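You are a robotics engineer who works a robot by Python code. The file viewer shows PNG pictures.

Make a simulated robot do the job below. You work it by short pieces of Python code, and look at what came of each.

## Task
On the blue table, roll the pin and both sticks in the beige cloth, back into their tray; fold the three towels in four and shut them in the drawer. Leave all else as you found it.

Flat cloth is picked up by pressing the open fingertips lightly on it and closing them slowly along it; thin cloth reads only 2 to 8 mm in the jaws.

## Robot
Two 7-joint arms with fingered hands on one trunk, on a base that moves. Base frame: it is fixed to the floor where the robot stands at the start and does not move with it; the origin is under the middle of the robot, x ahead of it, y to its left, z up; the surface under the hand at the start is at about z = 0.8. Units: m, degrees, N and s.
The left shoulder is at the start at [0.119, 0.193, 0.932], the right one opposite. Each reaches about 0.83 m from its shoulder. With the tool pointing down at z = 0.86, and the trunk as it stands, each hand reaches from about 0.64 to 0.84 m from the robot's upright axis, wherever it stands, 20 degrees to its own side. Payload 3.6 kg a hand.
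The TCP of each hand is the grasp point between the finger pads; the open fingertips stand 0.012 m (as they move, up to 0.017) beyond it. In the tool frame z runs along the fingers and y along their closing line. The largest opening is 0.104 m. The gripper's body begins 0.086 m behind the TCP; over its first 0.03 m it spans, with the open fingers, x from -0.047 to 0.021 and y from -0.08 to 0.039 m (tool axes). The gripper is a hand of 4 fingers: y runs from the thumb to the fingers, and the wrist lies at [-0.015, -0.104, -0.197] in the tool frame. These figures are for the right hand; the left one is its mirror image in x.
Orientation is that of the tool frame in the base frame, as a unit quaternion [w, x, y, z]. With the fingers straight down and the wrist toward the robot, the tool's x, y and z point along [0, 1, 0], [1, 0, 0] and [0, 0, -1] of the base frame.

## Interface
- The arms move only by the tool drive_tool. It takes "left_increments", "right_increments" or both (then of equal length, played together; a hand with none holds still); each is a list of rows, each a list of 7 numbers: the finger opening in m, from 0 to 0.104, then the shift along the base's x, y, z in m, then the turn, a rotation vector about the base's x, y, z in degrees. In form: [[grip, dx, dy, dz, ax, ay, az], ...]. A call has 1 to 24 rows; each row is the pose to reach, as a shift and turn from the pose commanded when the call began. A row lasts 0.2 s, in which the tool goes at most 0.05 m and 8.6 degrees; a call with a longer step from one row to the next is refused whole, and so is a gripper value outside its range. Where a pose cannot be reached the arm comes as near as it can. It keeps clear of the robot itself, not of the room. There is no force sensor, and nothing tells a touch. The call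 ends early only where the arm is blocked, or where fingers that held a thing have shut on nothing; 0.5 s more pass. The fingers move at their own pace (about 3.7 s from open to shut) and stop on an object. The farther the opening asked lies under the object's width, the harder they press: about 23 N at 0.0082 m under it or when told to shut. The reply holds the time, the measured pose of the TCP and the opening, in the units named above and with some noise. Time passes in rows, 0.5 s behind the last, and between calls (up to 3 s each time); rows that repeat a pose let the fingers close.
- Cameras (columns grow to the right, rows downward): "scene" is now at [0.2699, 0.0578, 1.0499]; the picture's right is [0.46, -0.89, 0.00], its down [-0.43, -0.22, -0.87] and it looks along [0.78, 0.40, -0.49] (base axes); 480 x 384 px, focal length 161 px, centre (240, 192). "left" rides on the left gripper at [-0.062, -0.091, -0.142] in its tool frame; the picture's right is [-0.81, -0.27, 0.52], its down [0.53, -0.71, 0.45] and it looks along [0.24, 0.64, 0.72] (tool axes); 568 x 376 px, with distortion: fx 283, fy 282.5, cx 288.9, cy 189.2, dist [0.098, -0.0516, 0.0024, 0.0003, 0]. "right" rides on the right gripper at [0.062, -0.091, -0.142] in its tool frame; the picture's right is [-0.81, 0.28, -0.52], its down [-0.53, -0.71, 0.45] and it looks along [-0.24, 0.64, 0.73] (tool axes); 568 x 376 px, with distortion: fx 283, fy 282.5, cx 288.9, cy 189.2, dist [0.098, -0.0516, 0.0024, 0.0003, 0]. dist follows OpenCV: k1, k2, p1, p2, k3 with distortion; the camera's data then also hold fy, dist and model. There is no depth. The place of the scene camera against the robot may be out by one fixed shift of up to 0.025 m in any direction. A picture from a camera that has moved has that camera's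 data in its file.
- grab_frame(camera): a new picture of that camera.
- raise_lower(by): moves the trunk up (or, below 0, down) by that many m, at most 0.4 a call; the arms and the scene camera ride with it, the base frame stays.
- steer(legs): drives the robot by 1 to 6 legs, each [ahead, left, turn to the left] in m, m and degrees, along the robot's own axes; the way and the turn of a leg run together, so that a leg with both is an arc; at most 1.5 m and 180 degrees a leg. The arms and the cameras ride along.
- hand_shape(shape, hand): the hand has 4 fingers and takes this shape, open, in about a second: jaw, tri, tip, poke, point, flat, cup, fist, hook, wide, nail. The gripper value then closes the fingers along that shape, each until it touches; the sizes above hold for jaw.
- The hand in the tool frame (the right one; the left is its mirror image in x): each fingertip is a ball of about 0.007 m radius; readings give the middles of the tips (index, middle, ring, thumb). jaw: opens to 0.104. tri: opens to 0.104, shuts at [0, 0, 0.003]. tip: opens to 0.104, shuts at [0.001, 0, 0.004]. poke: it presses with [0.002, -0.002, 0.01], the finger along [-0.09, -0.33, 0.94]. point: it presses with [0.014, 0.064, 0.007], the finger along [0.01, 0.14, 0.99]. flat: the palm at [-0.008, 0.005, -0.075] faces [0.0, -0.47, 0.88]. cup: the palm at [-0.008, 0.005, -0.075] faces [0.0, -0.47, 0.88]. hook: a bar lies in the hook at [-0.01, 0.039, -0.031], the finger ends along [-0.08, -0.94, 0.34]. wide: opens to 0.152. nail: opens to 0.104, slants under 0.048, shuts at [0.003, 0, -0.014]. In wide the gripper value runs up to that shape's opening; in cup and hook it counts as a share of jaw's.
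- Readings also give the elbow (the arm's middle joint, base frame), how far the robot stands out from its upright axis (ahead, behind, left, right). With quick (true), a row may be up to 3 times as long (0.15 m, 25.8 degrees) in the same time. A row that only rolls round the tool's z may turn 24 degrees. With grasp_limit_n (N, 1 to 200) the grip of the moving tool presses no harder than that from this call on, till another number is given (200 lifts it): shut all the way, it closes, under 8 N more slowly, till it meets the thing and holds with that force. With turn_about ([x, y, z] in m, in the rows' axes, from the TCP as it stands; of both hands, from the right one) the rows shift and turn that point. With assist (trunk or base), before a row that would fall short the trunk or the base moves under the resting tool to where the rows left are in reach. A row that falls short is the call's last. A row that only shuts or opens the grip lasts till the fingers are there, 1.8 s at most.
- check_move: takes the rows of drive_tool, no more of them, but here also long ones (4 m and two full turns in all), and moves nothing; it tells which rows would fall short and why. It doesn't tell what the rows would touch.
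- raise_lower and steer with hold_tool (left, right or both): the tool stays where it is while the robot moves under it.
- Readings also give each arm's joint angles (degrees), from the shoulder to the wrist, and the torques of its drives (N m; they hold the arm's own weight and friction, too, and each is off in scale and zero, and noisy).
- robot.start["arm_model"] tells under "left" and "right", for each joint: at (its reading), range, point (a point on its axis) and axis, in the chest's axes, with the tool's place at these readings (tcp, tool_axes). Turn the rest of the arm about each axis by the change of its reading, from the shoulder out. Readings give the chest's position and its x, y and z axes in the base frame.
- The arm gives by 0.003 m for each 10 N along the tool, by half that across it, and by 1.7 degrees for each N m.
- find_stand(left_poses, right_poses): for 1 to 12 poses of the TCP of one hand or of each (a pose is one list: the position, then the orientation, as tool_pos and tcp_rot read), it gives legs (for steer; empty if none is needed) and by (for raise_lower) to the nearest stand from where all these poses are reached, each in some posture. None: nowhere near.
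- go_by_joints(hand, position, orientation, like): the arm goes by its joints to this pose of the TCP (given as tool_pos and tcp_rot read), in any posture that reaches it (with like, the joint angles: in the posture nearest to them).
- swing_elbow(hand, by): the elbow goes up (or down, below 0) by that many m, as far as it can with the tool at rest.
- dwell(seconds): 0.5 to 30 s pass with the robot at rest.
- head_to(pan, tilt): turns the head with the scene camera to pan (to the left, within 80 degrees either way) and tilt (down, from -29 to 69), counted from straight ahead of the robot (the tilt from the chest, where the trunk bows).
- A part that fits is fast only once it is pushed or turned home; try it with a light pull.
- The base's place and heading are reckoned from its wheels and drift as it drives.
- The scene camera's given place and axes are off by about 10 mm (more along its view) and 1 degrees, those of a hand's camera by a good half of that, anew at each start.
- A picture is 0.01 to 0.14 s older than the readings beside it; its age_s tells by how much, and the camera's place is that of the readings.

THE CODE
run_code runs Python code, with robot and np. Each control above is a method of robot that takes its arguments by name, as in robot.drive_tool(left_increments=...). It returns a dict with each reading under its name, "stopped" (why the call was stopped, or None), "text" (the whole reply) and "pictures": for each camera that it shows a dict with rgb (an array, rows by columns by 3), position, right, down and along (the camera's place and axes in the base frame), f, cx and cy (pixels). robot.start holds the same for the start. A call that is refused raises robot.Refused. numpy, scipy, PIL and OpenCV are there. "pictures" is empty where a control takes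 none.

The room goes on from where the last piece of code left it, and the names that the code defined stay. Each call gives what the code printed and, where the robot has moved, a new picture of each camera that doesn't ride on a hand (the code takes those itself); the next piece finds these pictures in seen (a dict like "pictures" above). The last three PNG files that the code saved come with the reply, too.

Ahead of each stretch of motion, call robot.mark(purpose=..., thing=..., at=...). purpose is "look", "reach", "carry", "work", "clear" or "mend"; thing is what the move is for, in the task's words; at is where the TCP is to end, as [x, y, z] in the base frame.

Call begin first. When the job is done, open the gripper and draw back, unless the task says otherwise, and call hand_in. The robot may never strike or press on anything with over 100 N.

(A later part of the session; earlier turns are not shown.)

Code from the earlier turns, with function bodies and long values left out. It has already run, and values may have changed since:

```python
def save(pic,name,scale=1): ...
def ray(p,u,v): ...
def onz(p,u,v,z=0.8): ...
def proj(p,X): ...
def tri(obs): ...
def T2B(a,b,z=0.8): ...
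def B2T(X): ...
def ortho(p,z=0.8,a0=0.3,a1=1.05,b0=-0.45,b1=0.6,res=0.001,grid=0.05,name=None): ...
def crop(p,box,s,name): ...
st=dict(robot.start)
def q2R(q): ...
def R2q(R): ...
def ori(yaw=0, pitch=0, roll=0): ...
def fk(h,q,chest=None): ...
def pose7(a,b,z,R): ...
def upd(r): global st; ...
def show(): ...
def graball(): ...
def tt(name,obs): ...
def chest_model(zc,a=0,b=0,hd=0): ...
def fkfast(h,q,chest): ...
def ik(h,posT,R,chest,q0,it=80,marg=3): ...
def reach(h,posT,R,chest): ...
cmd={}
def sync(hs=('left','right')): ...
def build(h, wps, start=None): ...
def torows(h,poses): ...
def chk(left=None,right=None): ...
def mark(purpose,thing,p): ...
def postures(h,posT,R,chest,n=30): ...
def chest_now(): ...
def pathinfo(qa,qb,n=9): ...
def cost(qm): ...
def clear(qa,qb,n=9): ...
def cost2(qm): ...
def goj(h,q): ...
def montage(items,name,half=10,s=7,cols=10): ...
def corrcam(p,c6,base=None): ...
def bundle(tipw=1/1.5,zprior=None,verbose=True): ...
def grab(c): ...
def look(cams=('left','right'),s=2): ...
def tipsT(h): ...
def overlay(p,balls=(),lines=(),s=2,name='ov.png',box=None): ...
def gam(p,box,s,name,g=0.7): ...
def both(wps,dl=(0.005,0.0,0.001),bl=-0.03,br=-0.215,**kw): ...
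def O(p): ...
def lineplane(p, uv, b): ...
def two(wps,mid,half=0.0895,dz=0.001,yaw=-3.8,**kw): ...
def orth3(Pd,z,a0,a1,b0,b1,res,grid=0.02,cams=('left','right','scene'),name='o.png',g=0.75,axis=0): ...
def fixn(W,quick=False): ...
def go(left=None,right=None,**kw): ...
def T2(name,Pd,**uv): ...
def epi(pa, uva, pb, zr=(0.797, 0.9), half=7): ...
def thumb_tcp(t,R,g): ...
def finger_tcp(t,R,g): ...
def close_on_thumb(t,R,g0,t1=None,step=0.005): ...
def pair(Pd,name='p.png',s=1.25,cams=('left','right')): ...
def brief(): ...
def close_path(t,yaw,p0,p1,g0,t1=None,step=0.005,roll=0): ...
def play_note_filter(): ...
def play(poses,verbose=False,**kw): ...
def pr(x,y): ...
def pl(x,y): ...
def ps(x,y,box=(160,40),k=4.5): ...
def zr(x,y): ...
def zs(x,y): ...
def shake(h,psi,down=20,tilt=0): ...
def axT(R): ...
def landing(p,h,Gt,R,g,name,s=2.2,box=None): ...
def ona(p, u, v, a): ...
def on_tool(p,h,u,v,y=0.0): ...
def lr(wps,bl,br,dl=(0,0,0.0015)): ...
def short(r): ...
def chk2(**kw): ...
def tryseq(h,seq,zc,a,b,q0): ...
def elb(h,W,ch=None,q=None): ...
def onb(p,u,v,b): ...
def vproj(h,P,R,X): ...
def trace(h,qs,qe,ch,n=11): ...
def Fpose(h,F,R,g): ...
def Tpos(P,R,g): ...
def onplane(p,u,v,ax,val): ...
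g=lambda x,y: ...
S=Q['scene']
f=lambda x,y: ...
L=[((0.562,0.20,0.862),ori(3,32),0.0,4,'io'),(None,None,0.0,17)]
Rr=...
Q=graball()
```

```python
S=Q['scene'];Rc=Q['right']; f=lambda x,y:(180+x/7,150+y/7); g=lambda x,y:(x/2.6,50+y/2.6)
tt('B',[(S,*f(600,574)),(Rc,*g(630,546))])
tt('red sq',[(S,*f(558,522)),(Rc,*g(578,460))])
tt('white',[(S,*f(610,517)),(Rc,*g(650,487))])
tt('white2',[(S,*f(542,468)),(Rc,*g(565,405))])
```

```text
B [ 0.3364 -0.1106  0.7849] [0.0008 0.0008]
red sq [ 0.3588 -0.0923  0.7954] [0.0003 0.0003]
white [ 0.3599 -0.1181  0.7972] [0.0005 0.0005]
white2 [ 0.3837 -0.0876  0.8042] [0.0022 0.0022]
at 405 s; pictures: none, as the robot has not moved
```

```python
mark('reach','red towel',(0.362,-0.105,0.799))
Rb=ori(-18,55)
Rr=[((0.305,-0.103,0.795),Rb,0.046,3,'i'),((0.36,-0.105,0.796),Rb,0.046,4,'o'),((0.361,-0.105,0.80),Rb,0.01,7),(None,None,0.0,3),(None,None,0.0,1)]
print(chk2(right=Rr),elb('right',Rr))
go(right=Rr,grasp_limit_n=14); brief()
Q=graball(); gam(Q['right'],(100,130,400,330),3.6,'r.png',0.8)
```

```text
every row is in reach [(0.0, -0.32, 95), (0.0, -0.31, 90), (0.0, -0.31, 91), (0.0, -0.31, 91), (0.0, -0.31, 91)]
left [0.5617 0.1996 0.8619] gap 0.0074 err [-0.3 -0.4 -0.1] elb [0.09 0.3  0.96]
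right [ 0.3615 -0.105   0.8017] gap 0.0048 err [ 0.5 -0.   1.7] elb [ 0.07 -0.31  0.93]
at 410 s; pictures: scene, r.png
```

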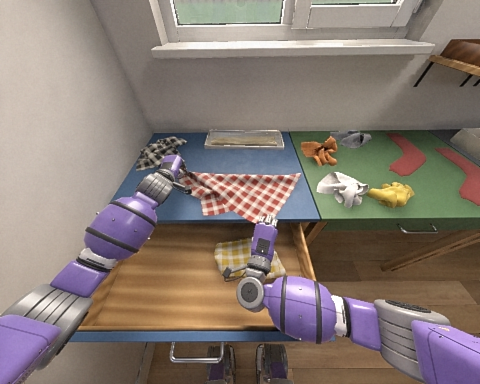

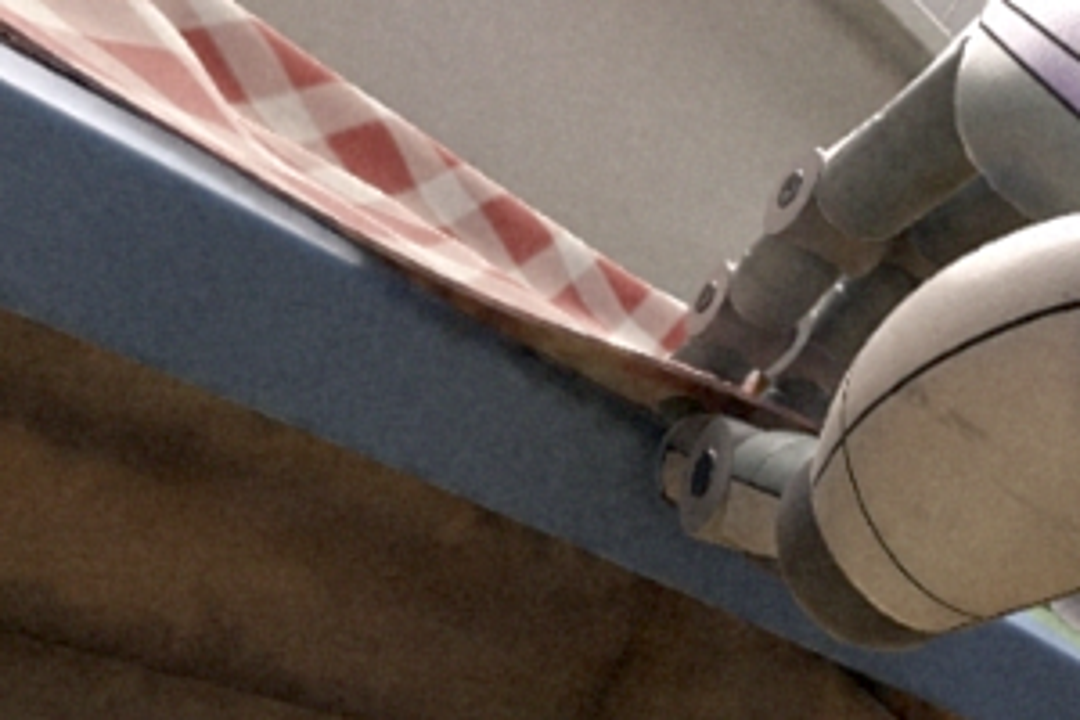

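```python
mark('work','red towel',(0.50,-0.22,1.14))
L=[((0.555,0.185,0.93),ori(0,38),0.0,4,'i'),((0.50,0.155,1.14),ori(0,45),0.0,7,'o')]
Rr=[((0.41,-0.15,0.89),ori(-10,48),0.0,4,'i'),((0.50,-0.222,1.14),ori(0,45),0.0,7,'o')]
print(chk2(left=L,right=Rr),elb('left',L),elb('right',Rr))
try: go(left=L,right=Rr)
except RuntimeError as e: print(e)
brief()
Q=graball(); pair(Q); gam(Q['scene'],(80,20,400,276),3.5,'s.png',0.85)
```

```text
right hand would fall short: row 8, 9, 10, 11 (row 8: joint 5 at its end (1 is at the shoulder); short by 0.004 m and 0.0 degrees; another posture of the arm reaches the last pose; with assist the robot looks for a place from which the rows are in reach) [(0.0, 0.31, 100), (0.0, 0.34, 128)] [(0.0, -0.4, 117), (0.046, -0.22, 128)]
CHECK: right hand would fall short: row 9, 10, 11, 12 (row 9: joint 5 at its end (1 is at the shoulder); short by 0.019 m and 1.0 degrees; another posture of the arm reaches the last pose; with assist the robot looks for a place from which the rows are in reach)
left fingertips at the last pose, as now bent (base frame): [[0.399, 0.352, 1.144], [0.392, 0.366, 1.146], [0.382, 0.379, 1.144], [0.387, 0.35, 1.139]]
right fingertips at the last pose, as now bent (base frame): [[0.553, 0.02, 1.144], [0.558, 0.003, 1.143], [0.56, -0.013, 1.142], [0.545, 0.01, 1.138]]
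not in reach, nothing moved
left [0.5617 0.1996 0.8619] gap 0.0074 err [-0.3 -0.4 -0.1] elb [0.09 0.3  0.96]
right [ 0.3615 -0.105   0.8017] gap 0.0048 err [ 0.5 -0.   1.7] elb [ 0.07 -0.31  0.93]
at 410 s; pictures: scene, p.png, s.png
```

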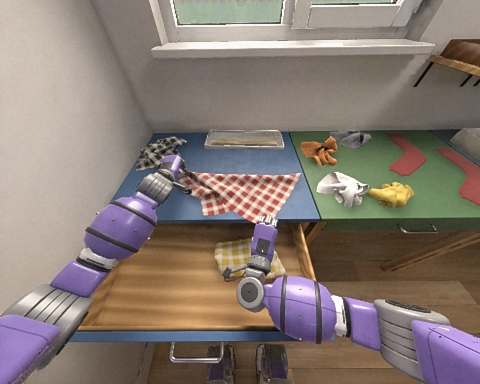

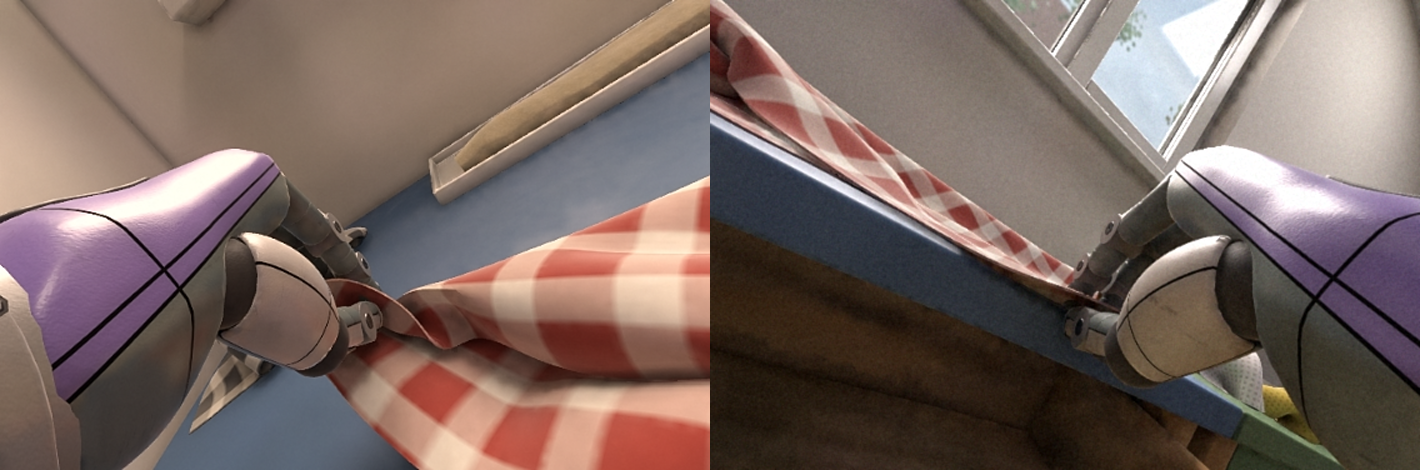

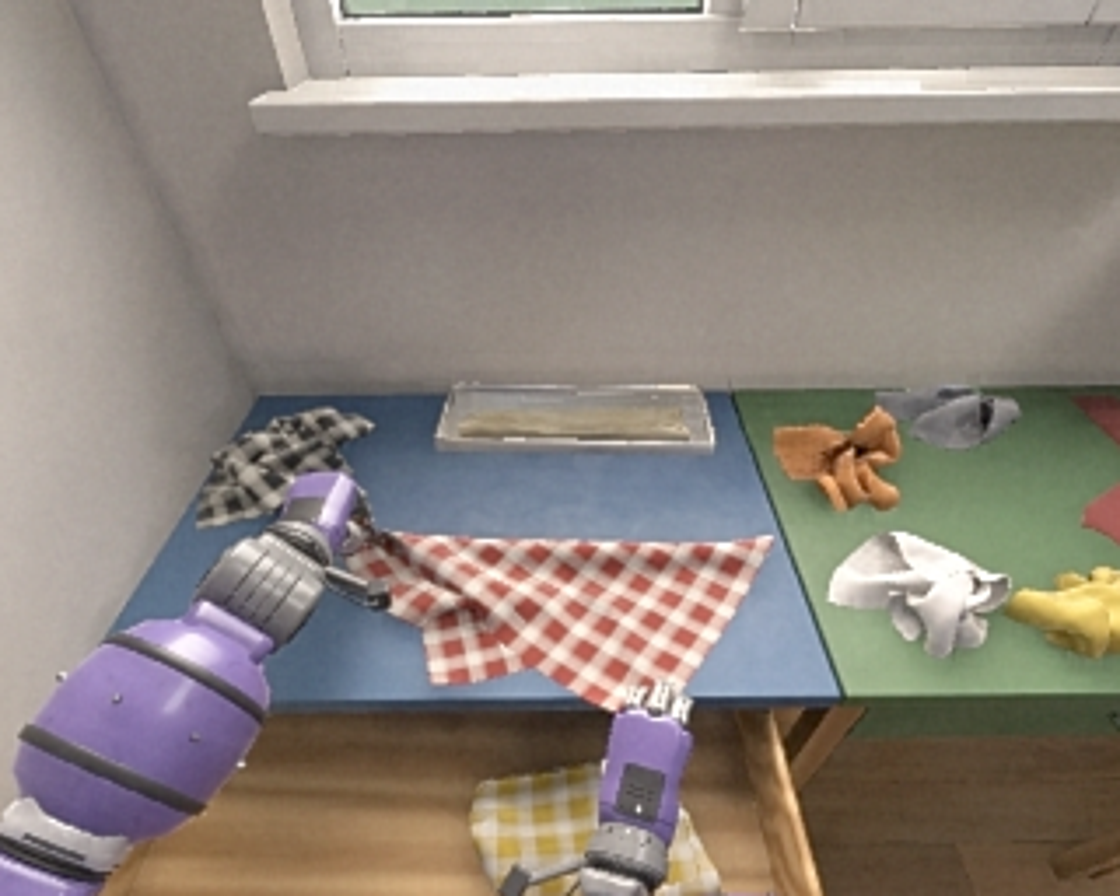

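```python
show()
def qpath(h,W,n=4,q=None,ch=None):
    from scipy.spatial.transform import Slerp,Rotation as Rot
    ch=chest_now() if ch is None else ch
    q=np.array(st[h+'_joint angles']) if q is None else q
    p0,R0=np.array(cmd[h][0]),cmd[h][1]
    for w in W:
        p1=np.array(w[0]) if w[0] is not None else p0; R1=w[1] if w[1] is not None else R0
        for t in np.linspace(0,1,n+1)[1:]:
            if hasattr(R0,'as_matrix'): R=Slerp([0,1],Rot.concatenate([R0,R1]))(t)
            else: R=Slerp([0,1],Rot.from_matrix([R0,R1]))(t).as_matrix()
            q,e,el=ik(h,p0+(p1-p0)*t,R,ch,q); print(np.round(p0+(p1-p0)*t,3),round(e,3),np.round(q),np.round(el,2))
        p0,R0=p1,R1
qpath('right',Rr)
```

```text
left pos [0.5617 0.1996 0.8619] ypr [ 3.  32.1 -0.2] gap 0.0074 elbow [0.0934 0.2974 0.964 ] q [44.4, 29.4, -25.8, 89.9, -6.3, -36.9, 44.6]
right pos [ 0.3615 -0.105   0.8017] ypr [-18.1  55.3   0.2] gap 0.0048 elbow [ 0.0689 -0.3113  0.927 ] q [40.8, 20.3, -80.7, 91.8, 109.5, 94.3, -75.3]
robot [-0.0847 -0.0339] 0.6 chest [-0.0443 -0.0382  1.2232] bow 23.8 travel [-0.445, 0.091] out [0.68, 0.26, 0.41, 0.34] head [0.0, 50.0] t 410.3 stopped None
[ 0.373 -0.116  0.822] 0.0 [ 42.  25. -79.  99. 113.  91. -79.] [ 0.08 -0.34  0.94]
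[ 0.385 -0.128  0.845] 0.0 [ 44.  29. -78. 106. 118.  89. -83.] [ 0.08 -0.36  0.95]
[ 0.398 -0.139  0.868] 0.0 [ 46.  33. -76. 112. 123.  86. -86.] [ 0.09 -0.38  0.96]
[ 0.41 -0.15  0.89] 0.0 [ 49.  37. -73. 117. 129.  83. -89.] [ 0.1  -0.4   0.98]
[ 0.432 -0.168  0.952] 0.0 [ 54.  43. -68. 126. 140.  81. -95.] [ 0.11 -0.42  1.01]
[ 0.455 -0.186  1.015] 0.0 [  61.   49.  -62.  131.  155.   78. -101.] [ 0.13 -0.45  1.04]
[ 0.478 -0.204  1.078] 0.039 [  49.   41.  -35.  132.  161.   73. -121.] [ 0.08 -0.37  0.96]
[ 0.5   -0.222  1.14 ] 0.046 [  50.   -0.  -10.  129.  161.   73. -169.] [ 0.14 -0.22  0.95]
at 410 s; pictures: none, as the robot has not moved
```

```python
ch=chest_now(); qs0=np.array(st['right_joint angles'])
qs,e,el=ik('right',(0.385,-0.105,0.85),ori(-10,50),ch,qs0); print(np.round(qs))
PL=np.array([0.53,0.14,1.0])
for P,R in [((0.50,-0.20,1.05),ori(0,45)),((0.50,-0.20,1.10),ori(10,45))]:
    qe,e,el=ik('right',P,R,ch,np.array([45,30,-20,125,-10,-60,35.])); print(np.round(qe),e)
    for t in np.linspace(0,1,11):
        o=fkfast('right',qs+(qe-qs)*t,ch); X=B2T(o[0]); A=np.array([B2T(o[1][:,i])-B2T(np.zeros(3)) for i in range(3)])
        print(round(t,1),np.round(X,3),round(np.linalg.norm(X-PL),3),'z',np.round(A[2],2),'x',np.round(A[0],2))
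```

```text
[ 45.  29. -78. 108. 119.  86. -85.]
[ 43.  27. -21. 126.  -9. -60.  37.] 1.1387071334020643e-05
0.0 [ 0.385 -0.105  0.85 ] 0.322 z [ 0.75 -0.13 -0.64] x [ 0.17  0.98 -0.  ]
0.1 [ 0.411 -0.057  0.93 ] 0.24 z [ 0.89  0.15 -0.43] x [-0.07  0.98  0.21]
0.2 [ 0.411 -0.016  1.002] 0.196 z [ 0.89  0.4  -0.21] x [-0.34  0.9   0.27]
0.3 [0.395 0.017 1.054] 0.19 z [ 0.8   0.6  -0.07] x [-0.57  0.79  0.21]
0.4 [0.379 0.041 1.08 ] 0.198 z [ 0.68  0.73 -0.06] x [-0.72  0.69  0.09]
0.5 [0.373 0.053 1.081] 0.197 z [ 0.6   0.78 -0.16] x [-0.79  0.61 -0.02]
0.6 [0.385 0.048 1.068] 0.184 z [ 0.59  0.75 -0.31] x [-0.8   0.59 -0.08]
0.7 [0.414 0.02  1.05 ] 0.174 z [ 0.62  0.62 -0.47] x [-0.74  0.66 -0.11]
0.8 [ 0.451 -0.032  1.039] 0.193 z [ 0.67  0.44 -0.6 ] x [-0.6   0.79 -0.1 ]
0.9 [ 0.484 -0.108  1.038] 0.255 z [ 0.7   0.22 -0.68] x [-0.35  0.93 -0.07]
1.0 [ 0.5  -0.2   1.05] 0.345 z [ 0.71  0.   -0.71] x [-0.  1. -0.]
[ 50.  36. -18. 127.  12. -58.  33.] 3.868791301808148e-06
0.0 [ 0.385 -0.105  0.85 ] 0.322 z [ 0.75 -0.13 -0.64] x [ 0.17  0.98 -0.  ]
0.1 [ 0.417 -0.065  0.927] 0.245 z [ 0.89  0.14 -0.44] x [-0.05  0.98  0.2 ]
0.2 [ 0.424 -0.032  1.   ] 0.202 z [ 0.9   0.38 -0.24] x [-0.31  0.91  0.27]
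0.3 [ 0.415 -0.004  1.056] 0.193 z [ 0.81  0.57 -0.1 ] x [-0.54  0.81  0.23]
0.4 [0.402 0.015 1.089] 0.199 z [ 0.7   0.71 -0.08] x [-0.7   0.71  0.13]
0.5 [0.395 0.024 1.1  ] 0.204 z [ 0.61  0.78 -0.16] x [-0.78  0.62  0.02]
0.6 [0.402 0.019 1.096] 0.201 z [ 0.58  0.76 -0.3 ] x [-0.81  0.59 -0.04]
0.7 [ 0.422 -0.006  1.086] 0.201 z [ 0.59  0.67 -0.45] x [-0.77  0.63 -0.08]
0.8 [ 0.452 -0.052  1.08 ] 0.222 z [ 0.63  0.51 -0.58] x [-0.67  0.74 -0.08]
0.9 [ 0.482 -0.118  1.084] 0.276 z [ 0.67  0.32 -0.67] x [-0.47  0.88 -0.06]
1.0 [ 0.5 -0.2  1.1] 0.356 z [ 0.7   0.12 -0.71] x [-0.17  0.98 -0.  ]
at 410 s; pictures: none, as the robot has not moved
```

```python
for yaw,pit,roll,a,z in [(-12,45,0,0.52,1.12),(-25,45,0,0.52,1.12),(15,45,0,0.52,1.12),(0,58,0,0.52,1.12),(0,45,20,0.52,1.12),(0,45,-20,0.52,1.12),(-15,55,15,0.52,1.12)]:
    Rr=[((0.41,-0.15,0.89),ori(-14,52),0.0,4,'i'),((a,-0.222,z),ori(yaw,pit,roll),0.0,7,'o')]
    print(yaw,pit,roll,chk2(right=Rr)[:140])
for elz in (0,1):
    q,e,el=ik('right',(0.50,-0.222,1.13),ori(0,45),ch,np.array([75,65,-75,125,150,70,-90.]) if elz else np.array([61,49,-62,131,155,78,-101.])); print(np.round(q),e,el)
```

```text
-12 45 0 every row is in reach
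-25 45 0 every row is in reach
15 45 0 every row is in reach
0 58 0 every row is in reach
0 45 20 right hand would fall short: row 9, 10, 11 (row 9: joint 5 at its end (1 is at the shoulder); short by 0.025 m and 3.0 degrees; another post
0 45 -20 right hand would fall short: row 9, 10, 11 (row 9: joint 5 at its end (1 is at the shoulder); short by 0.006 m and 1.0 degrees; another post
-15 55 15 every row is in reach
[  48.   -0.  -10.  129.  161.   71. -169.] 0.04539383104273715 [ 0.1297 -0.2238  0.9424]
[ 146.   56. -144.  129.  161.   64.  -54.] 0.04748114529023411 [ 0.1473 -0.48    1.2959]
at 410 s; pictures: scene
```

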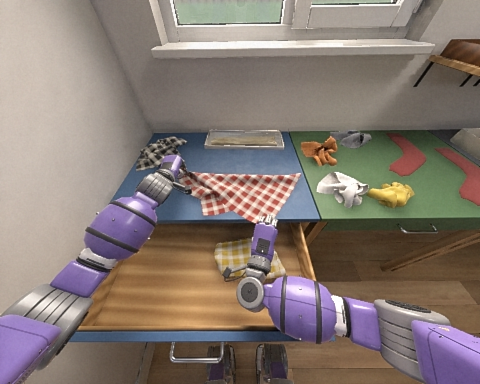

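```python
L=[((0.555,0.185,0.93),ori(0,40),0.0,4,'i'),((0.51,0.155,1.135),ori(0,56),0.0,7,'o')]
Rr=[((0.41,-0.15,0.89),ori(-14,54),0.0,4,'i'),((0.51,-0.222,1.135),ori(-3,58),0.0,7,'o')]
print(chk2(left=L,right=Rr),elb('left',L))
go(left=L,right=Rr)
show()
Q=graball(); pair(Q); gam(Q['scene'],(80,20,400,276),3.5,'s.png',0.85)
```

```text
every row is in reach [(0.0, 0.31, 100), (0.0, 0.32, 126)]
left pos [0.5099 0.1553 1.135 ] ypr [ 0.2 55.8  0.1] gap 0.0074 elbow [0.1111 0.3234 0.99  ] q [49.5, 34.3, -20.1, 127.0, -7.4, -56.0, 42.7]
right pos [ 0.51   -0.2216  1.1351] ypr [-2.9 58.  -0.1] gap 0.0045 elbow [ 0.1408 -0.4695  1.099 ] q [73.7, 54.7, -56.7, 127.6, 161.5, 67.0, -101.3]
robot [-0.0847 -0.0339] 0.6 chest [-0.0441 -0.0381  1.2237] bow 23.8 travel [-0.445, 0.091] out [0.62, 0.26, 0.43, 0.5] head [0.0, 50.0] t 413.2 stopped None
at 414 s; pictures: scene, p.png, s.png
```

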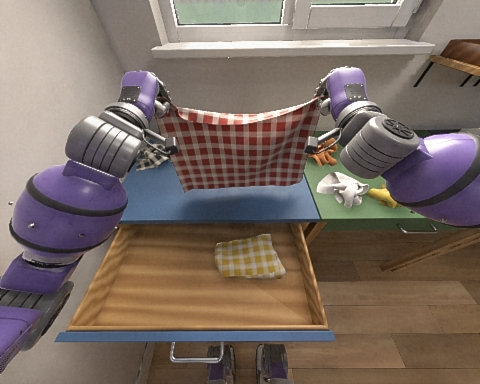

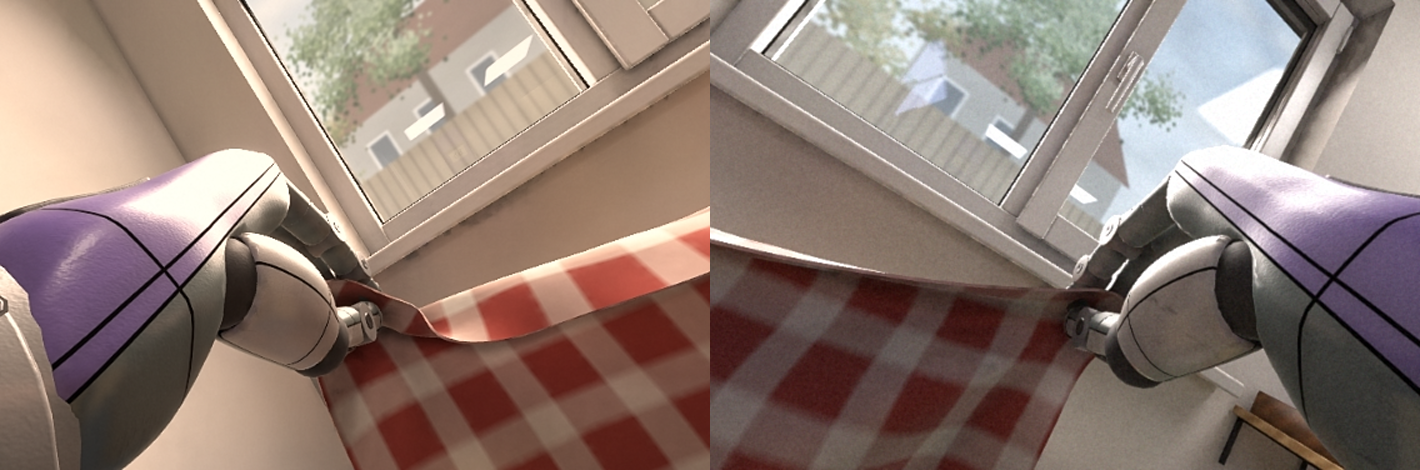

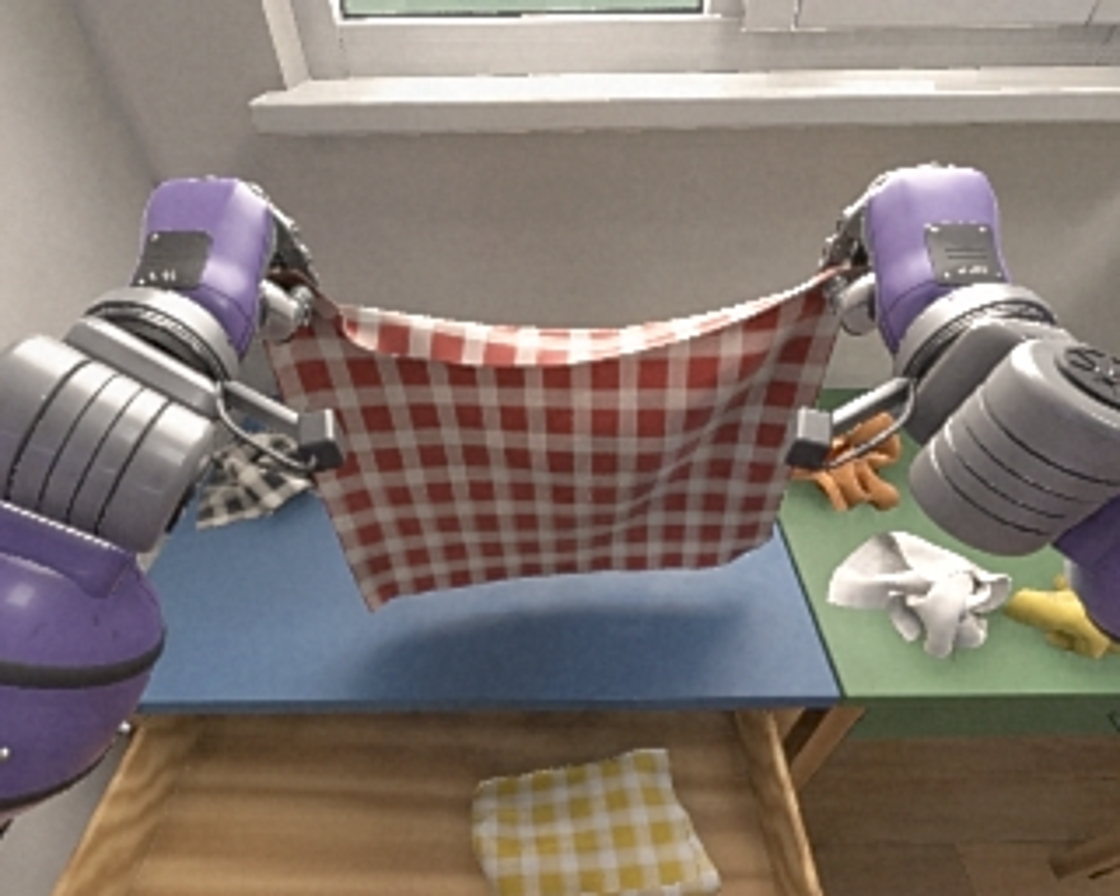

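```python
S=Q['scene']; f=lambda x,y:(80+x/3.5,20+y/3.5)
for n,(x,y) in dict(top=(570,330),C=(375,610),C2=(420,595),mid=(560,574),D2=(720,566),D=(777,530)).items():
    print(n,[np.round(ona(S,*f(x,y),a),3).tolist() for a in (0.48,0.51,0.54)])
BL,BR=0.172,-0.222
def lr2(wps,bl,br):
    L=[((a,bl,z+0.0015),ori(0,pl_),g,n,e) for a,z,pl_,pr__,g,n,e in wps]
    R_=[((a,br,z),ori(0,pr__),g,n,e) for a,z,pl_,pr__,g,n,e in wps]
    return dict(left=L,right=R_)
W=lr2([(0.475,1.115,45,56,0,4,'io'),(0.475,1.085,42,54,0,2,'i'),(0.53,1.06,38,50,0,4,''),(0.59,1.005,32,42,0,4,''),(0.66,0.945,25,32,0,5,'o')],BL,BR)
print(chk2(**W),elb('left',W['left']))
```

```text
top [[0.48, -0.037, 1.12], [0.51, -0.038, 1.107], [0.54, -0.039, 1.094]]
C [[0.48, 0.177, 0.822], [0.51, 0.193, 0.787], [0.54, 0.209, 0.751]]
C2 [[0.48, 0.123, 0.846], [0.51, 0.135, 0.812], [0.54, 0.146, 0.777]]
mid [[0.48, -0.026, 0.874], [0.51, -0.026, 0.842], [0.54, -0.026, 0.81]]
D2 [[0.48, -0.189, 0.881], [0.51, -0.201, 0.849], [0.54, -0.213, 0.818]]
D [[0.48, -0.233, 0.929], [0.51, -0.249, 0.901], [0.54, -0.264, 0.873]]
right hand would fall short: row 12, 13, 14, 15, 16, 17, 18, 19 (row 12: joint 5 at its end (1 is at the shoulder); short by 0.02 m and 3.0 degrees; another posture of the arm reaches the last pose; with assist the robot looks for a place from which the rows are in reach) [(0.0, 0.35, 133), (0.0, 0.35, 131), (0.0, 0.33, 117), (0.0, 0.31, 98), (0.0, 0.26, 69)]
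at 416 s; pictures: scene
```

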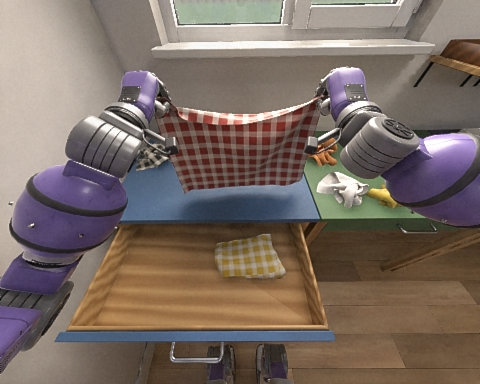

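```python
ch=chest_now(); qs0=np.array(st['right_joint angles']); P0=np.array([0.51,-0.215,1.135])
best=[]
for yaw in range(10,60,5):
    for pit in range(55,95,5):
        q=qs0.copy()
        for t in (0.33,0.66,1.0):
            q,e,el=ik('right',P0,ori(-3+(yaw+3)*t,58+(pit-58)*t),ch,q)
        best.append((abs(q[5]),yaw,pit,round(e,3),np.round(q).tolist()))
for b in sorted(best)[:8]: print(b)
```

```text
(np.float64(2.1913667665972465), 35, 65, np.float64(0.0), [52.0, 58.0, -28.0, 110.0, 131.0, -2.0, -66.0])
(np.float64(2.32498611239875), 35, 60, np.float64(0.0), [66.0, 66.0, -45.0, 111.0, 140.0, 2.0, -67.0])
(np.float64(5.731907521045643), 30, 70, np.float64(0.0), [47.0, 55.0, -26.0, 112.0, 109.0, 6.0, -49.0])
(np.float64(5.828841166621232), 35, 55, np.float64(0.0), [90.0, 71.0, -72.0, 112.0, 136.0, 6.0, -55.0])
(np.float64(6.049842394673941), 40, 55, np.float64(0.0), [75.0, 68.0, -52.0, 107.0, 136.0, -6.0, -58.0])
(np.float64(8.36841465019976), 40, 60, np.float64(0.0), [61.0, 62.0, -36.0, 107.0, 139.0, -8.0, -68.0])
(np.float64(9.41296912073992), 30, 65, np.float64(0.0), [56.0, 62.0, -37.0, 114.0, 134.0, 9.0, -68.0])
(np.float64(12.701292280196778), 30, 60, np.float64(0.0), [72.0, 68.0, -54.0, 115.0, 145.0, 13.0, -70.0])
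at 416 s; pictures: none, as the robot has not moved
```

```python
mark('work','red towel',(0.51,-0.215,1.135))
Rr=[((0.51,-0.212,1.135),ori(35,62),0.0,6,'io')]
print(chk2(right=Rr)); go(right=Rr); show()
qs=np.array(st['right_joint angles']); PL=B2T(np.array(st['left_tool_pos']))
for P,R in [((0.51,-0.212,1.135),ori(28,62)),((0.50,-0.212,1.125),ori(15,55)),((0.49,-0.212,1.12),ori(0,45))]:
    q0=qs.copy(); q0[4]-=180; q0[6]+=180; q0[5]=-15
    qe,e,el=ik('right',P,R,chest_now(),q0); print(np.round(qe),e)
    print([ (round(np.linalg.norm(B2T(fkfast('right',qs+(qe-qs)*t,chest_now())[0])-PL),3)) for t in np.linspace(0,1,9)])
    print([ np.round(B2T(fkfast('right',qs+(qe-qs)*t,chest_now())[0]),2).tolist() for t in np.linspace(0,1,5)])
```

```text
every row is in reach
left pos [0.5102 0.1549 1.1348] ypr [ 0.2 55.8  0.1] gap 0.0074 elbow [0.1106 0.3225 0.99  ] q [49.6, 34.2, -20.2, 126.9, -7.4, -56.0, 42.7]
right pos [ 0.5097 -0.2117  1.1343] ypr [34.9 61.8 -0.2] gap 0.0038 elbow [ 0.0888 -0.5004  1.104 ] q [60.4, 63.4, -38.9, 111.2, 141.5, 1.9, -71.5]
robot [-0.0847 -0.0339] 0.6 chest [-0.0441 -0.0381  1.2236] bow 23.8 travel [-0.445, 0.091] out [0.62, 0.26, 0.43, 0.54] head [0.0, 50.0] t 417.9 stopped None
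[ 65.  66. -47. 116. -33. -15. 104.] 0.00010084879467516562
[np.float64(0.366), np.float64(0.356), np.float64(0.349), np.float64(0.347), np.float64(0.35), np.float64(0.357), np.float64(0.363), np.float64(0.367), np.float64(0.367)]
[[0.51, -0.21, 1.13], [0.49, -0.19, 1.12], [0.49, -0.19, 1.1], [0.5, -0.21, 1.1], [0.51, -0.21, 1.13]]
[ 78.  67. -62. 126. -13. -41.  87.] 2.193564874688325e-06
[np.float64(0.366), np.float64(0.337), np.float64(0.321), np.float64(0.319), np.float64(0.328), np.float64(0.341), np.float64(0.354), np.float64(0.363), np.float64(0.367)]
[[0.51, -0.21, 1.13], [0.47, -0.16, 1.11], [0.46, -0.16, 1.06], [0.48, -0.19, 1.06], [0.5, -0.21, 1.12]]
[ 86.  59. -65. 131.   2. -71.  77.] 0.0001425849259972276
[np.float64(0.366), np.float64(0.319), np.float64(0.296), np.float64(0.296), np.float64(0.311), np.float64(0.328), np.float64(0.344), np.float64(0.356), np.float64(0.368)]
[[0.51, -0.21, 1.13], [0.44, -0.13, 1.1], [0.42, -0.13, 1.04], [0.45, -0.17, 1.04], [0.49, -0.21, 1.12]]
at 418 s; pictures: scene
```

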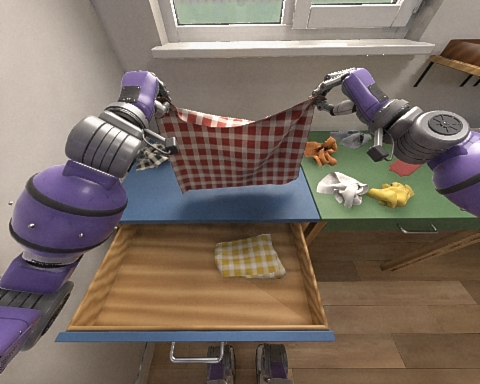

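```python
q0=qs.copy(); q0[4]-=180; q0[6]+=180; q0[5]=-15
qe,e,el=ik('right',(0.51,-0.212,1.135),ori(28,62),chest_now(),q0)
goj('right',qe); sync(('left','right')); cmd['left'][2]=0; cmd['right'][2]=0; show()
W=lr2([(0.485,1.125,40,40,0,6,'io')],BL,BR)
print(chk2(**W),elb('left',W['left']))
go(**W); show()
Q=graball(); pair(Q); gam(Q['scene'],(80,20,400,276),3.5,'s.png',0.85)
```

```text
Traceback (most recent call last):
  File "code184", line 3, in <module>
    goj('right',qe); sync(('left','right')); cmd['left'][2]=0; cmd['right'][2]=0; show()
    ~~~^^^^^^^^^^^^
  File "code16", line 4, in goj
    r=upd(robot.go_by_joints(hand=h,position=[float(x) for x in p],orientation=R2q(Rot.from_matrix(Rm)),like=[float(x) for x in q])); sync([h]); return r
          ~~~~~~~~~~~~~~~~~~^^^^^^^^^^^^^^^^^^^^^^^^^^^^^^^^^^^^^^^^^^^^^^^^^^^^^^^^^^^^^^^^^^^^^^^^^^^^^^^^^^^^^^^^^^^^^^^^^^^^^^^
Refused: it found no way there; nothing moved
at 418 s; pictures: scene
```

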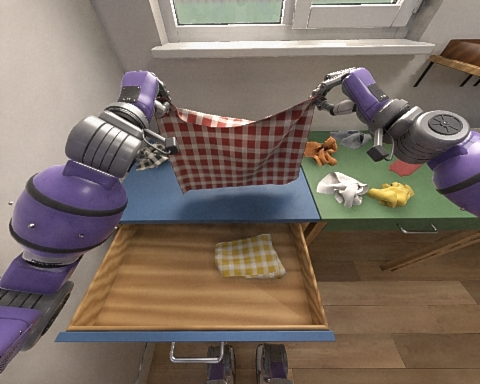

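```python
done=False
for P,R,q6 in [((0.51,-0.212,1.135),ori(32,62),-7),((0.51,-0.212,1.135),ori(35,62),-2),((0.51,-0.212,1.16),ori(28,62),-15),((0.50,-0.212,1.17),ori(20,58),-30)]:
    q0=qs.copy(); q0[4]-=180; q0[6]+=180; q0[5]=q6
    qe,e,el=ik('right',P,R,chest_now(),q0); print(np.round(qe),round(e,4))
    try:
        goj('right',qe); done=True; break
    except robot.Refused as ex: print('refused',ex)
sync(('left','right')); cmd['left'][2]=0; cmd['right'][2]=0; show()
```

```text
[ 63.  65. -43. 113. -37.  -8. 108.] 0.0
refused it found no way there; nothing moved
[ 60.  63. -38. 111. -39.  -1. 109.] 0.0
left pos [0.5101 0.1548 1.1348] ypr [ 0.2 55.7  0.1] gap 0.0074 elbow [0.112  0.3229 0.989 ] q [49.8, 34.3, -20.2, 127.1, -7.3, -56.2, 42.6]
right pos [ 0.51   -0.2117  1.1347] ypr [34.9 61.6 -0.2] gap 0.0038 elbow [ 0.0893 -0.4995  1.101 ] q [60.1, 63.0, -37.8, 111.2, -5.1, -1.5, 75.1]
robot [-0.0847 -0.0339] 0.6 chest [-0.0439 -0.0381  1.2226] bow 23.9 travel [-0.445, 0.091] out [0.62, 0.26, 0.43, 0.54] head [0.0, 50.0] t 422.2 stopped None
at 422 s; pictures: scene
```

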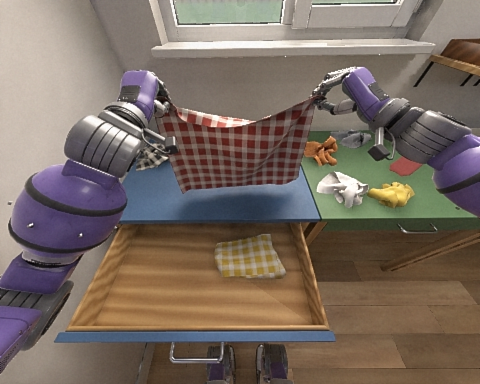

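```python
W=lr2([(0.485,1.125,38,38,0,7,'io')],BL,BR)
print(chk2(**W),elb('left',W['left']))
go(**W); show()
Q=graball(); pair(Q); gam(Q['scene'],(80,20,400,276),3.5,'s.png',0.85)
```

```text
every row is in reach [(0.0, 0.35, 129)]
left pos [0.4849 0.1721 1.1265] ypr [ 0.  38.5 -0.1] gap 0.0074 elbow [0.1323 0.3477 1.026 ] q [57.9, 39.7, -18.6, 129.6, 14.8, -76.3, 37.6]
right pos [ 0.4844 -0.2222  1.1251] ypr [ 0.3 38.5  0.1] gap 0.0038 elbow [ 0.1451 -0.4792  1.126 ] q [80.7, 57.1, -51.4, 130.7, 14.7, -73.4, 65.3]
robot [-0.0848 -0.0338] 0.6 chest [-0.0439 -0.0381  1.2226] bow 23.9 travel [-0.445, 0.092] out [0.6, 0.26, 0.46, 0.51] head [0.0, 50.0] t 424.3 stopped None
at 425 s; pictures: scene, p.png, s.png
```

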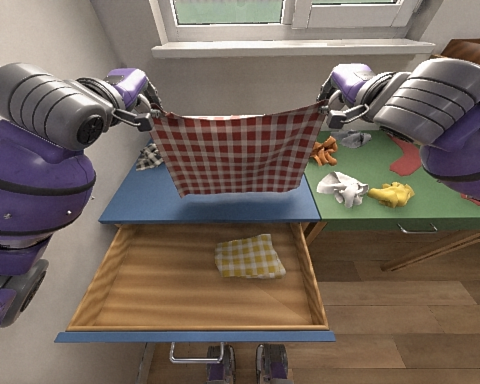

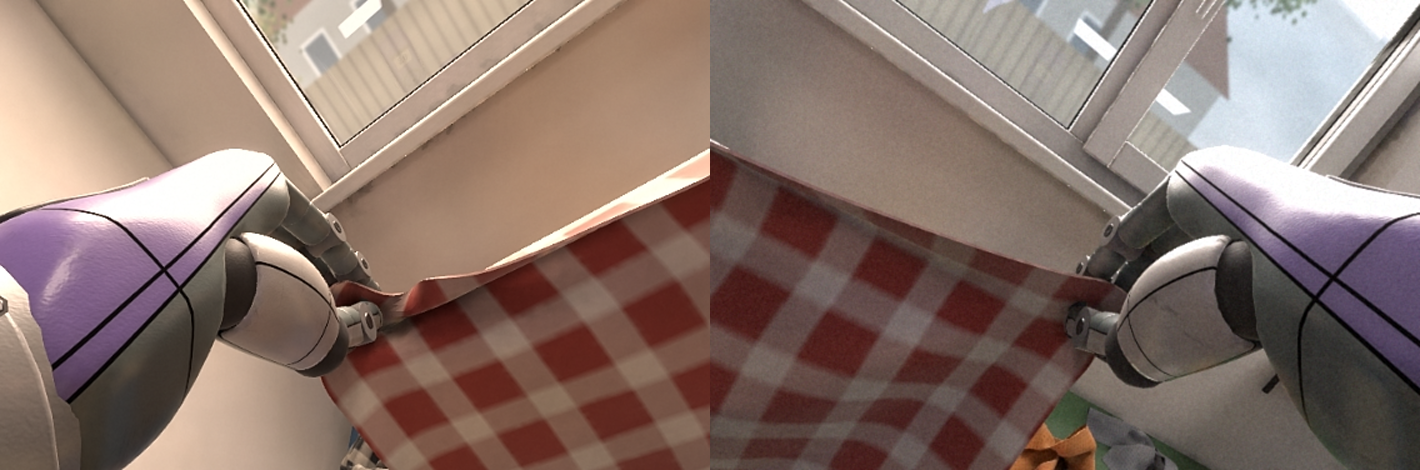

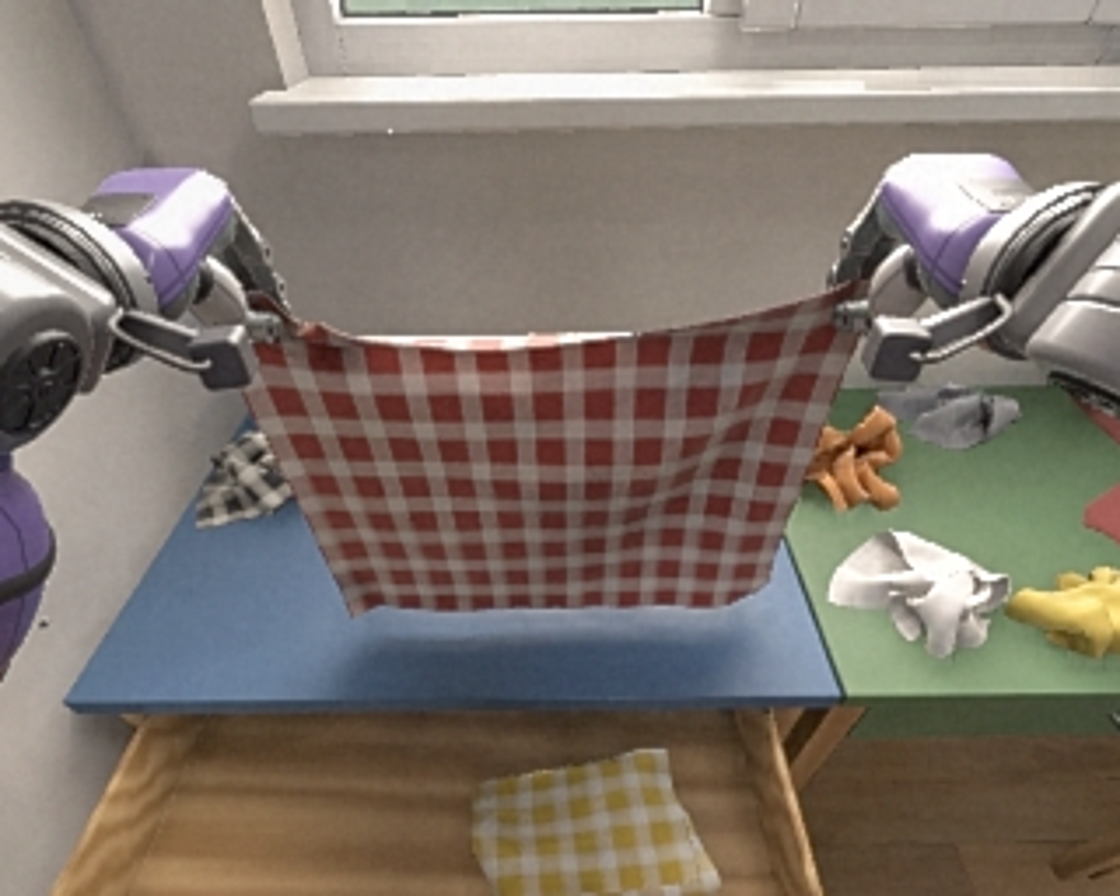

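```python
BL,BR=0.174,-0.226
def lr3(wps,bl,br,yl=-8,yr=0):
    L=[((a,bl,z+0.0015),ori(yl,p),g,n,e) for a,z,p,g,n,e in wps]
    R_=[((a,br,z),ori(yr,p),g,n,e) for a,z,p,g,n,e in wps]
    return dict(left=L,right=R_)
mark('work','red towel',(0.63,BR,0.945))
W=lr3([(0.44,1.10,32,0,4,'io'),(0.452,1.075,30,0,2,'i'),(0.49,1.058,28,0,3,''),(0.56,1.003,25,0,4,''),(0.632,0.945,22,0,5,'o')],BL,BR,yl=-5)
print(chk2(**W),elb('left',W['left']))
go(**W); brief()
Q=graball(); pair(Q); gam(Q['scene'],(120,70,360,262),4.5,'s.png',0.85)
```

```text
every row is in reach [(0.0, 0.37, 135), (0.0, 0.37, 132), (0.0, 0.36, 122), (0.0, 0.32, 102), (0.0, 0.28, 76)]
left [0.6318 0.1733 0.9463] gap 0.0074 err [-0.2 -0.7 -0.2] elb [0.19 0.28 1.03]
right [ 0.632  -0.2258  0.9457] gap 0.0038 err [-0.   0.2  0.7] elb [ 0.21 -0.39  1.09]
at 430 s; pictures: scene, p.png, s.png
```

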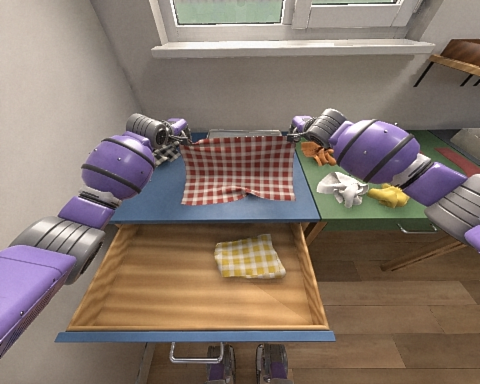

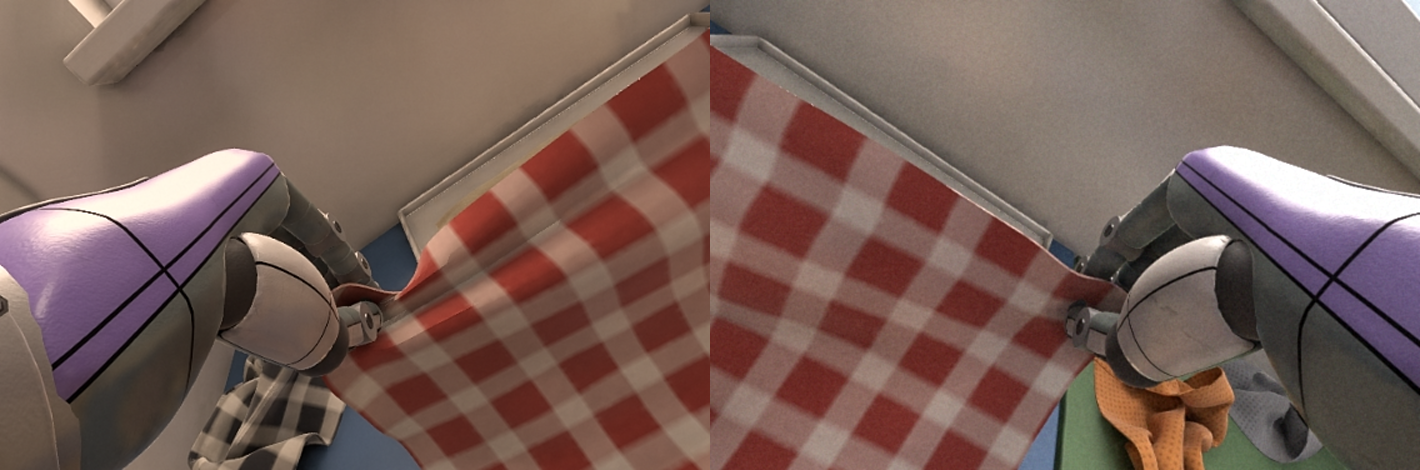

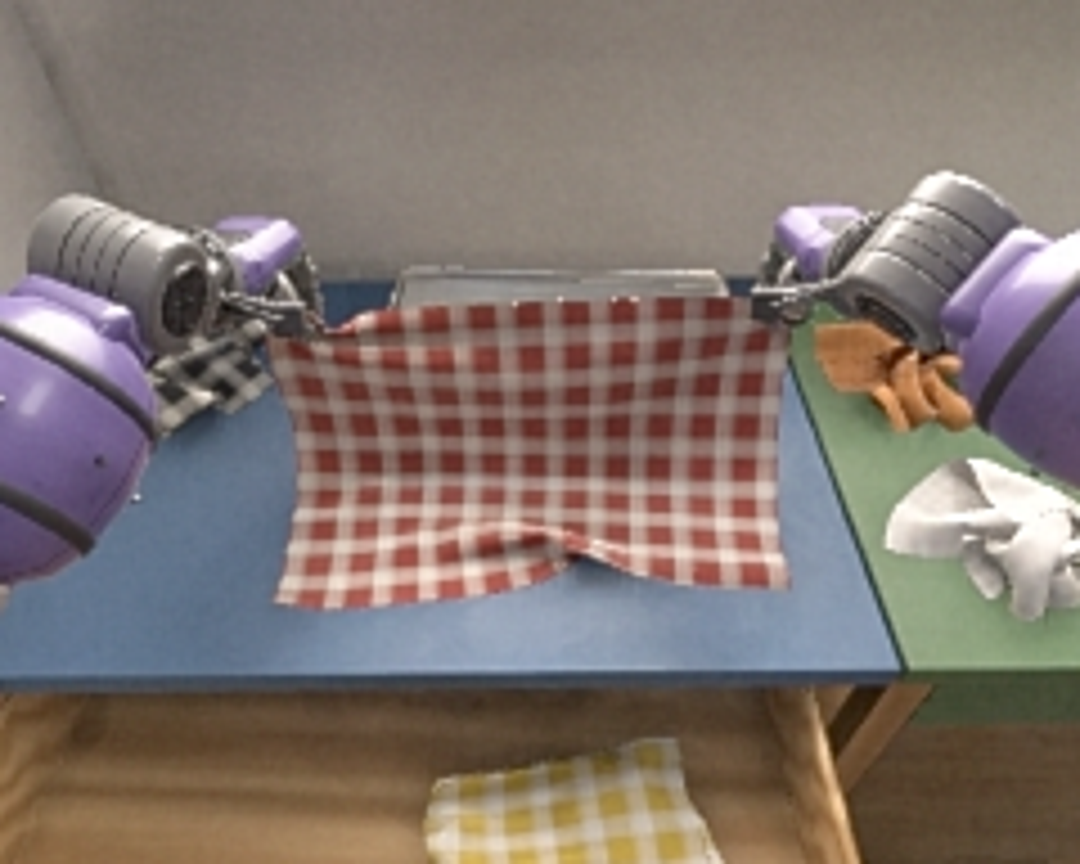

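```python
W=lr3([(0.625,1.0,22,0,4,'io'),(0.675,0.945,22,0,5,'io')],BL,BR,yl=-5)
print(chk2(**W),elb('left',W['left']))
go(**W); brief()
Q=graball(); gam(Q['scene'],(160,110,320,230),7,'s.png',0.85)
```

```text
every row is in reach [(0.0, 0.29, 82), (0.0, 0.25, 59)]
left [0.6747 0.1735 0.9468] gap 0.0074 err [-0.3 -0.5  0.3] elb [0.22 0.25 1.05]
right [ 0.6744 -0.2262  0.945 ] gap 0.0038 err [-0.6 -0.2  0. ] elb [ 0.24 -0.36  1.1 ]
at 432 s; pictures: scene, s.png
```

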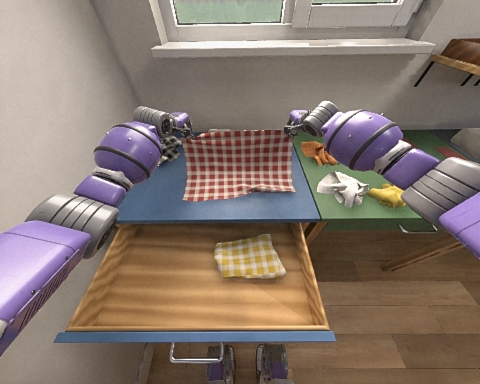

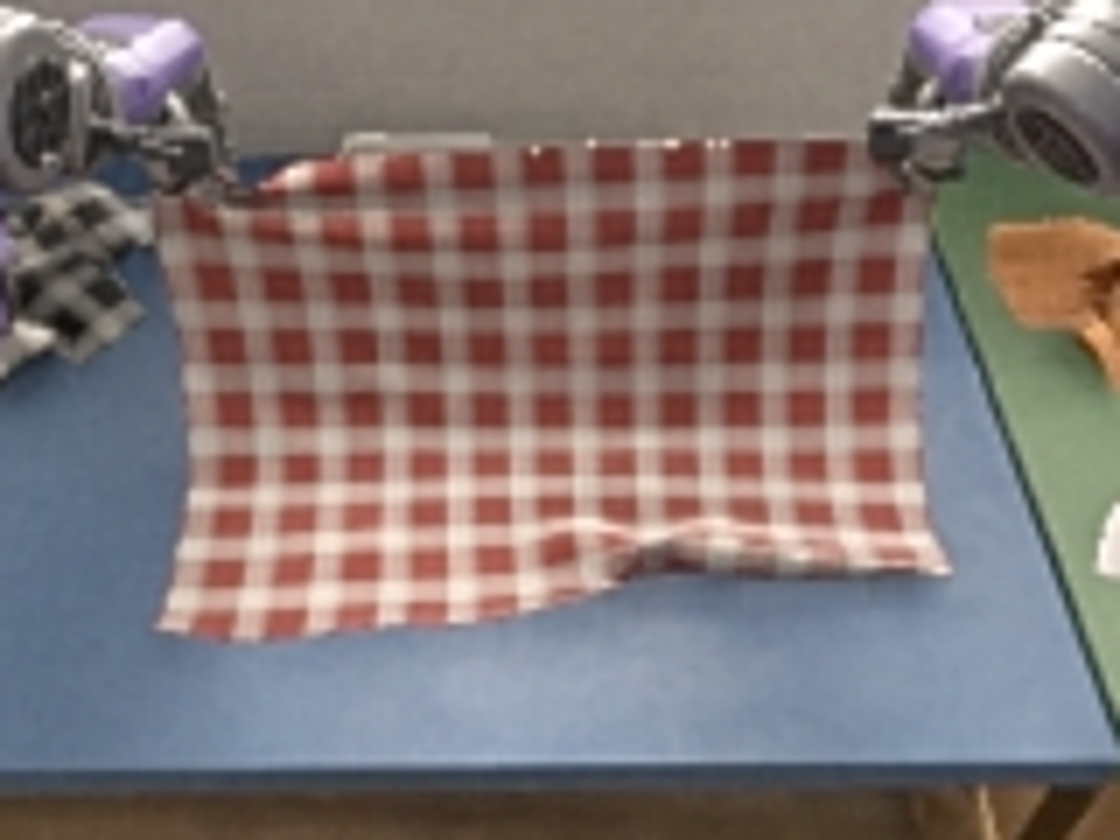

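```python
for a,p in ((0.33,12),(0.34,18),(0.36,18),(0.36,25),(0.38,25)):
    W=lr3([(0.60,1.06,25,0,4,'i'),(0.48,1.115,25,0,4,''),(a,1.11,p,0,5,'o'),(a,1.055,p,0,3,'io'),(a+0.08,1.045,p+3,0,4,'i')],BL,BR,yl=-3)
    print(a,p,chk2(**W)[:170],elb('left',W['left']))
```

```text
0.33 12 left hand would fall short: row 13, 14, 15, 16, 17 (row 13: joint 4 at its end (1 is at the shoulder); short by 0.02 m and 1.0 degrees; another posture of the arm reaches [(0.0, 0.3, 93), (0.0, 0.35, 123), (0.021, 0.38, 141), (0.029, 0.34, 141), (0.0, 0.33, 133)]
0.34 18 left hand would fall short: row 12, 13, 14, 15, 16, 17, 18 (row 12: joint 4 at its end (1 is at the shoulder); short by 0.013 m and 1.0 degrees; another posture of the ar [(0.0, 0.3, 93), (0.0, 0.35, 123), (0.029, 0.35, 141), (0.036, 0.3, 141), (0.0, 0.28, 135)]
0.36 18 left hand would fall short: row 13, 14, 15, 16 (row 13: joint 4 at its end (1 is at the shoulder); short by 0.007 m and 0.0 degrees; another posture of the arm reaches th [(0.0, 0.3, 93), (0.0, 0.35, 123), (0.015, 0.35, 141), (0.02, 0.32, 141), (0.0, 0.31, 130)]
0.36 25 left hand would fall short: row 12, 13, 14, 15, 16, 17 (row 12: joint 4 at its end (1 is at the shoulder); short by 0.012 m and 0.0 degrees; another posture of the arm re [(0.0, 0.3, 93), (0.0, 0.35, 123), (0.032, 0.33, 141), (0.035, 0.27, 141), (0.0, 0.25, 133)]
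0.38 25 left hand would fall short: row 13, 14, 15, 16 (row 13: joint 4 at its end (1 is at the shoulder); short by 0.007 m and 0.0 degrees; another posture of the arm reaches th [(0.0, 0.3, 93), (0.0, 0.35, 123), (0.017, 0.35, 141), (0.019, 0.33, 141), (0.0, 0.31, 129)]
at 432 s; pictures: scene
```

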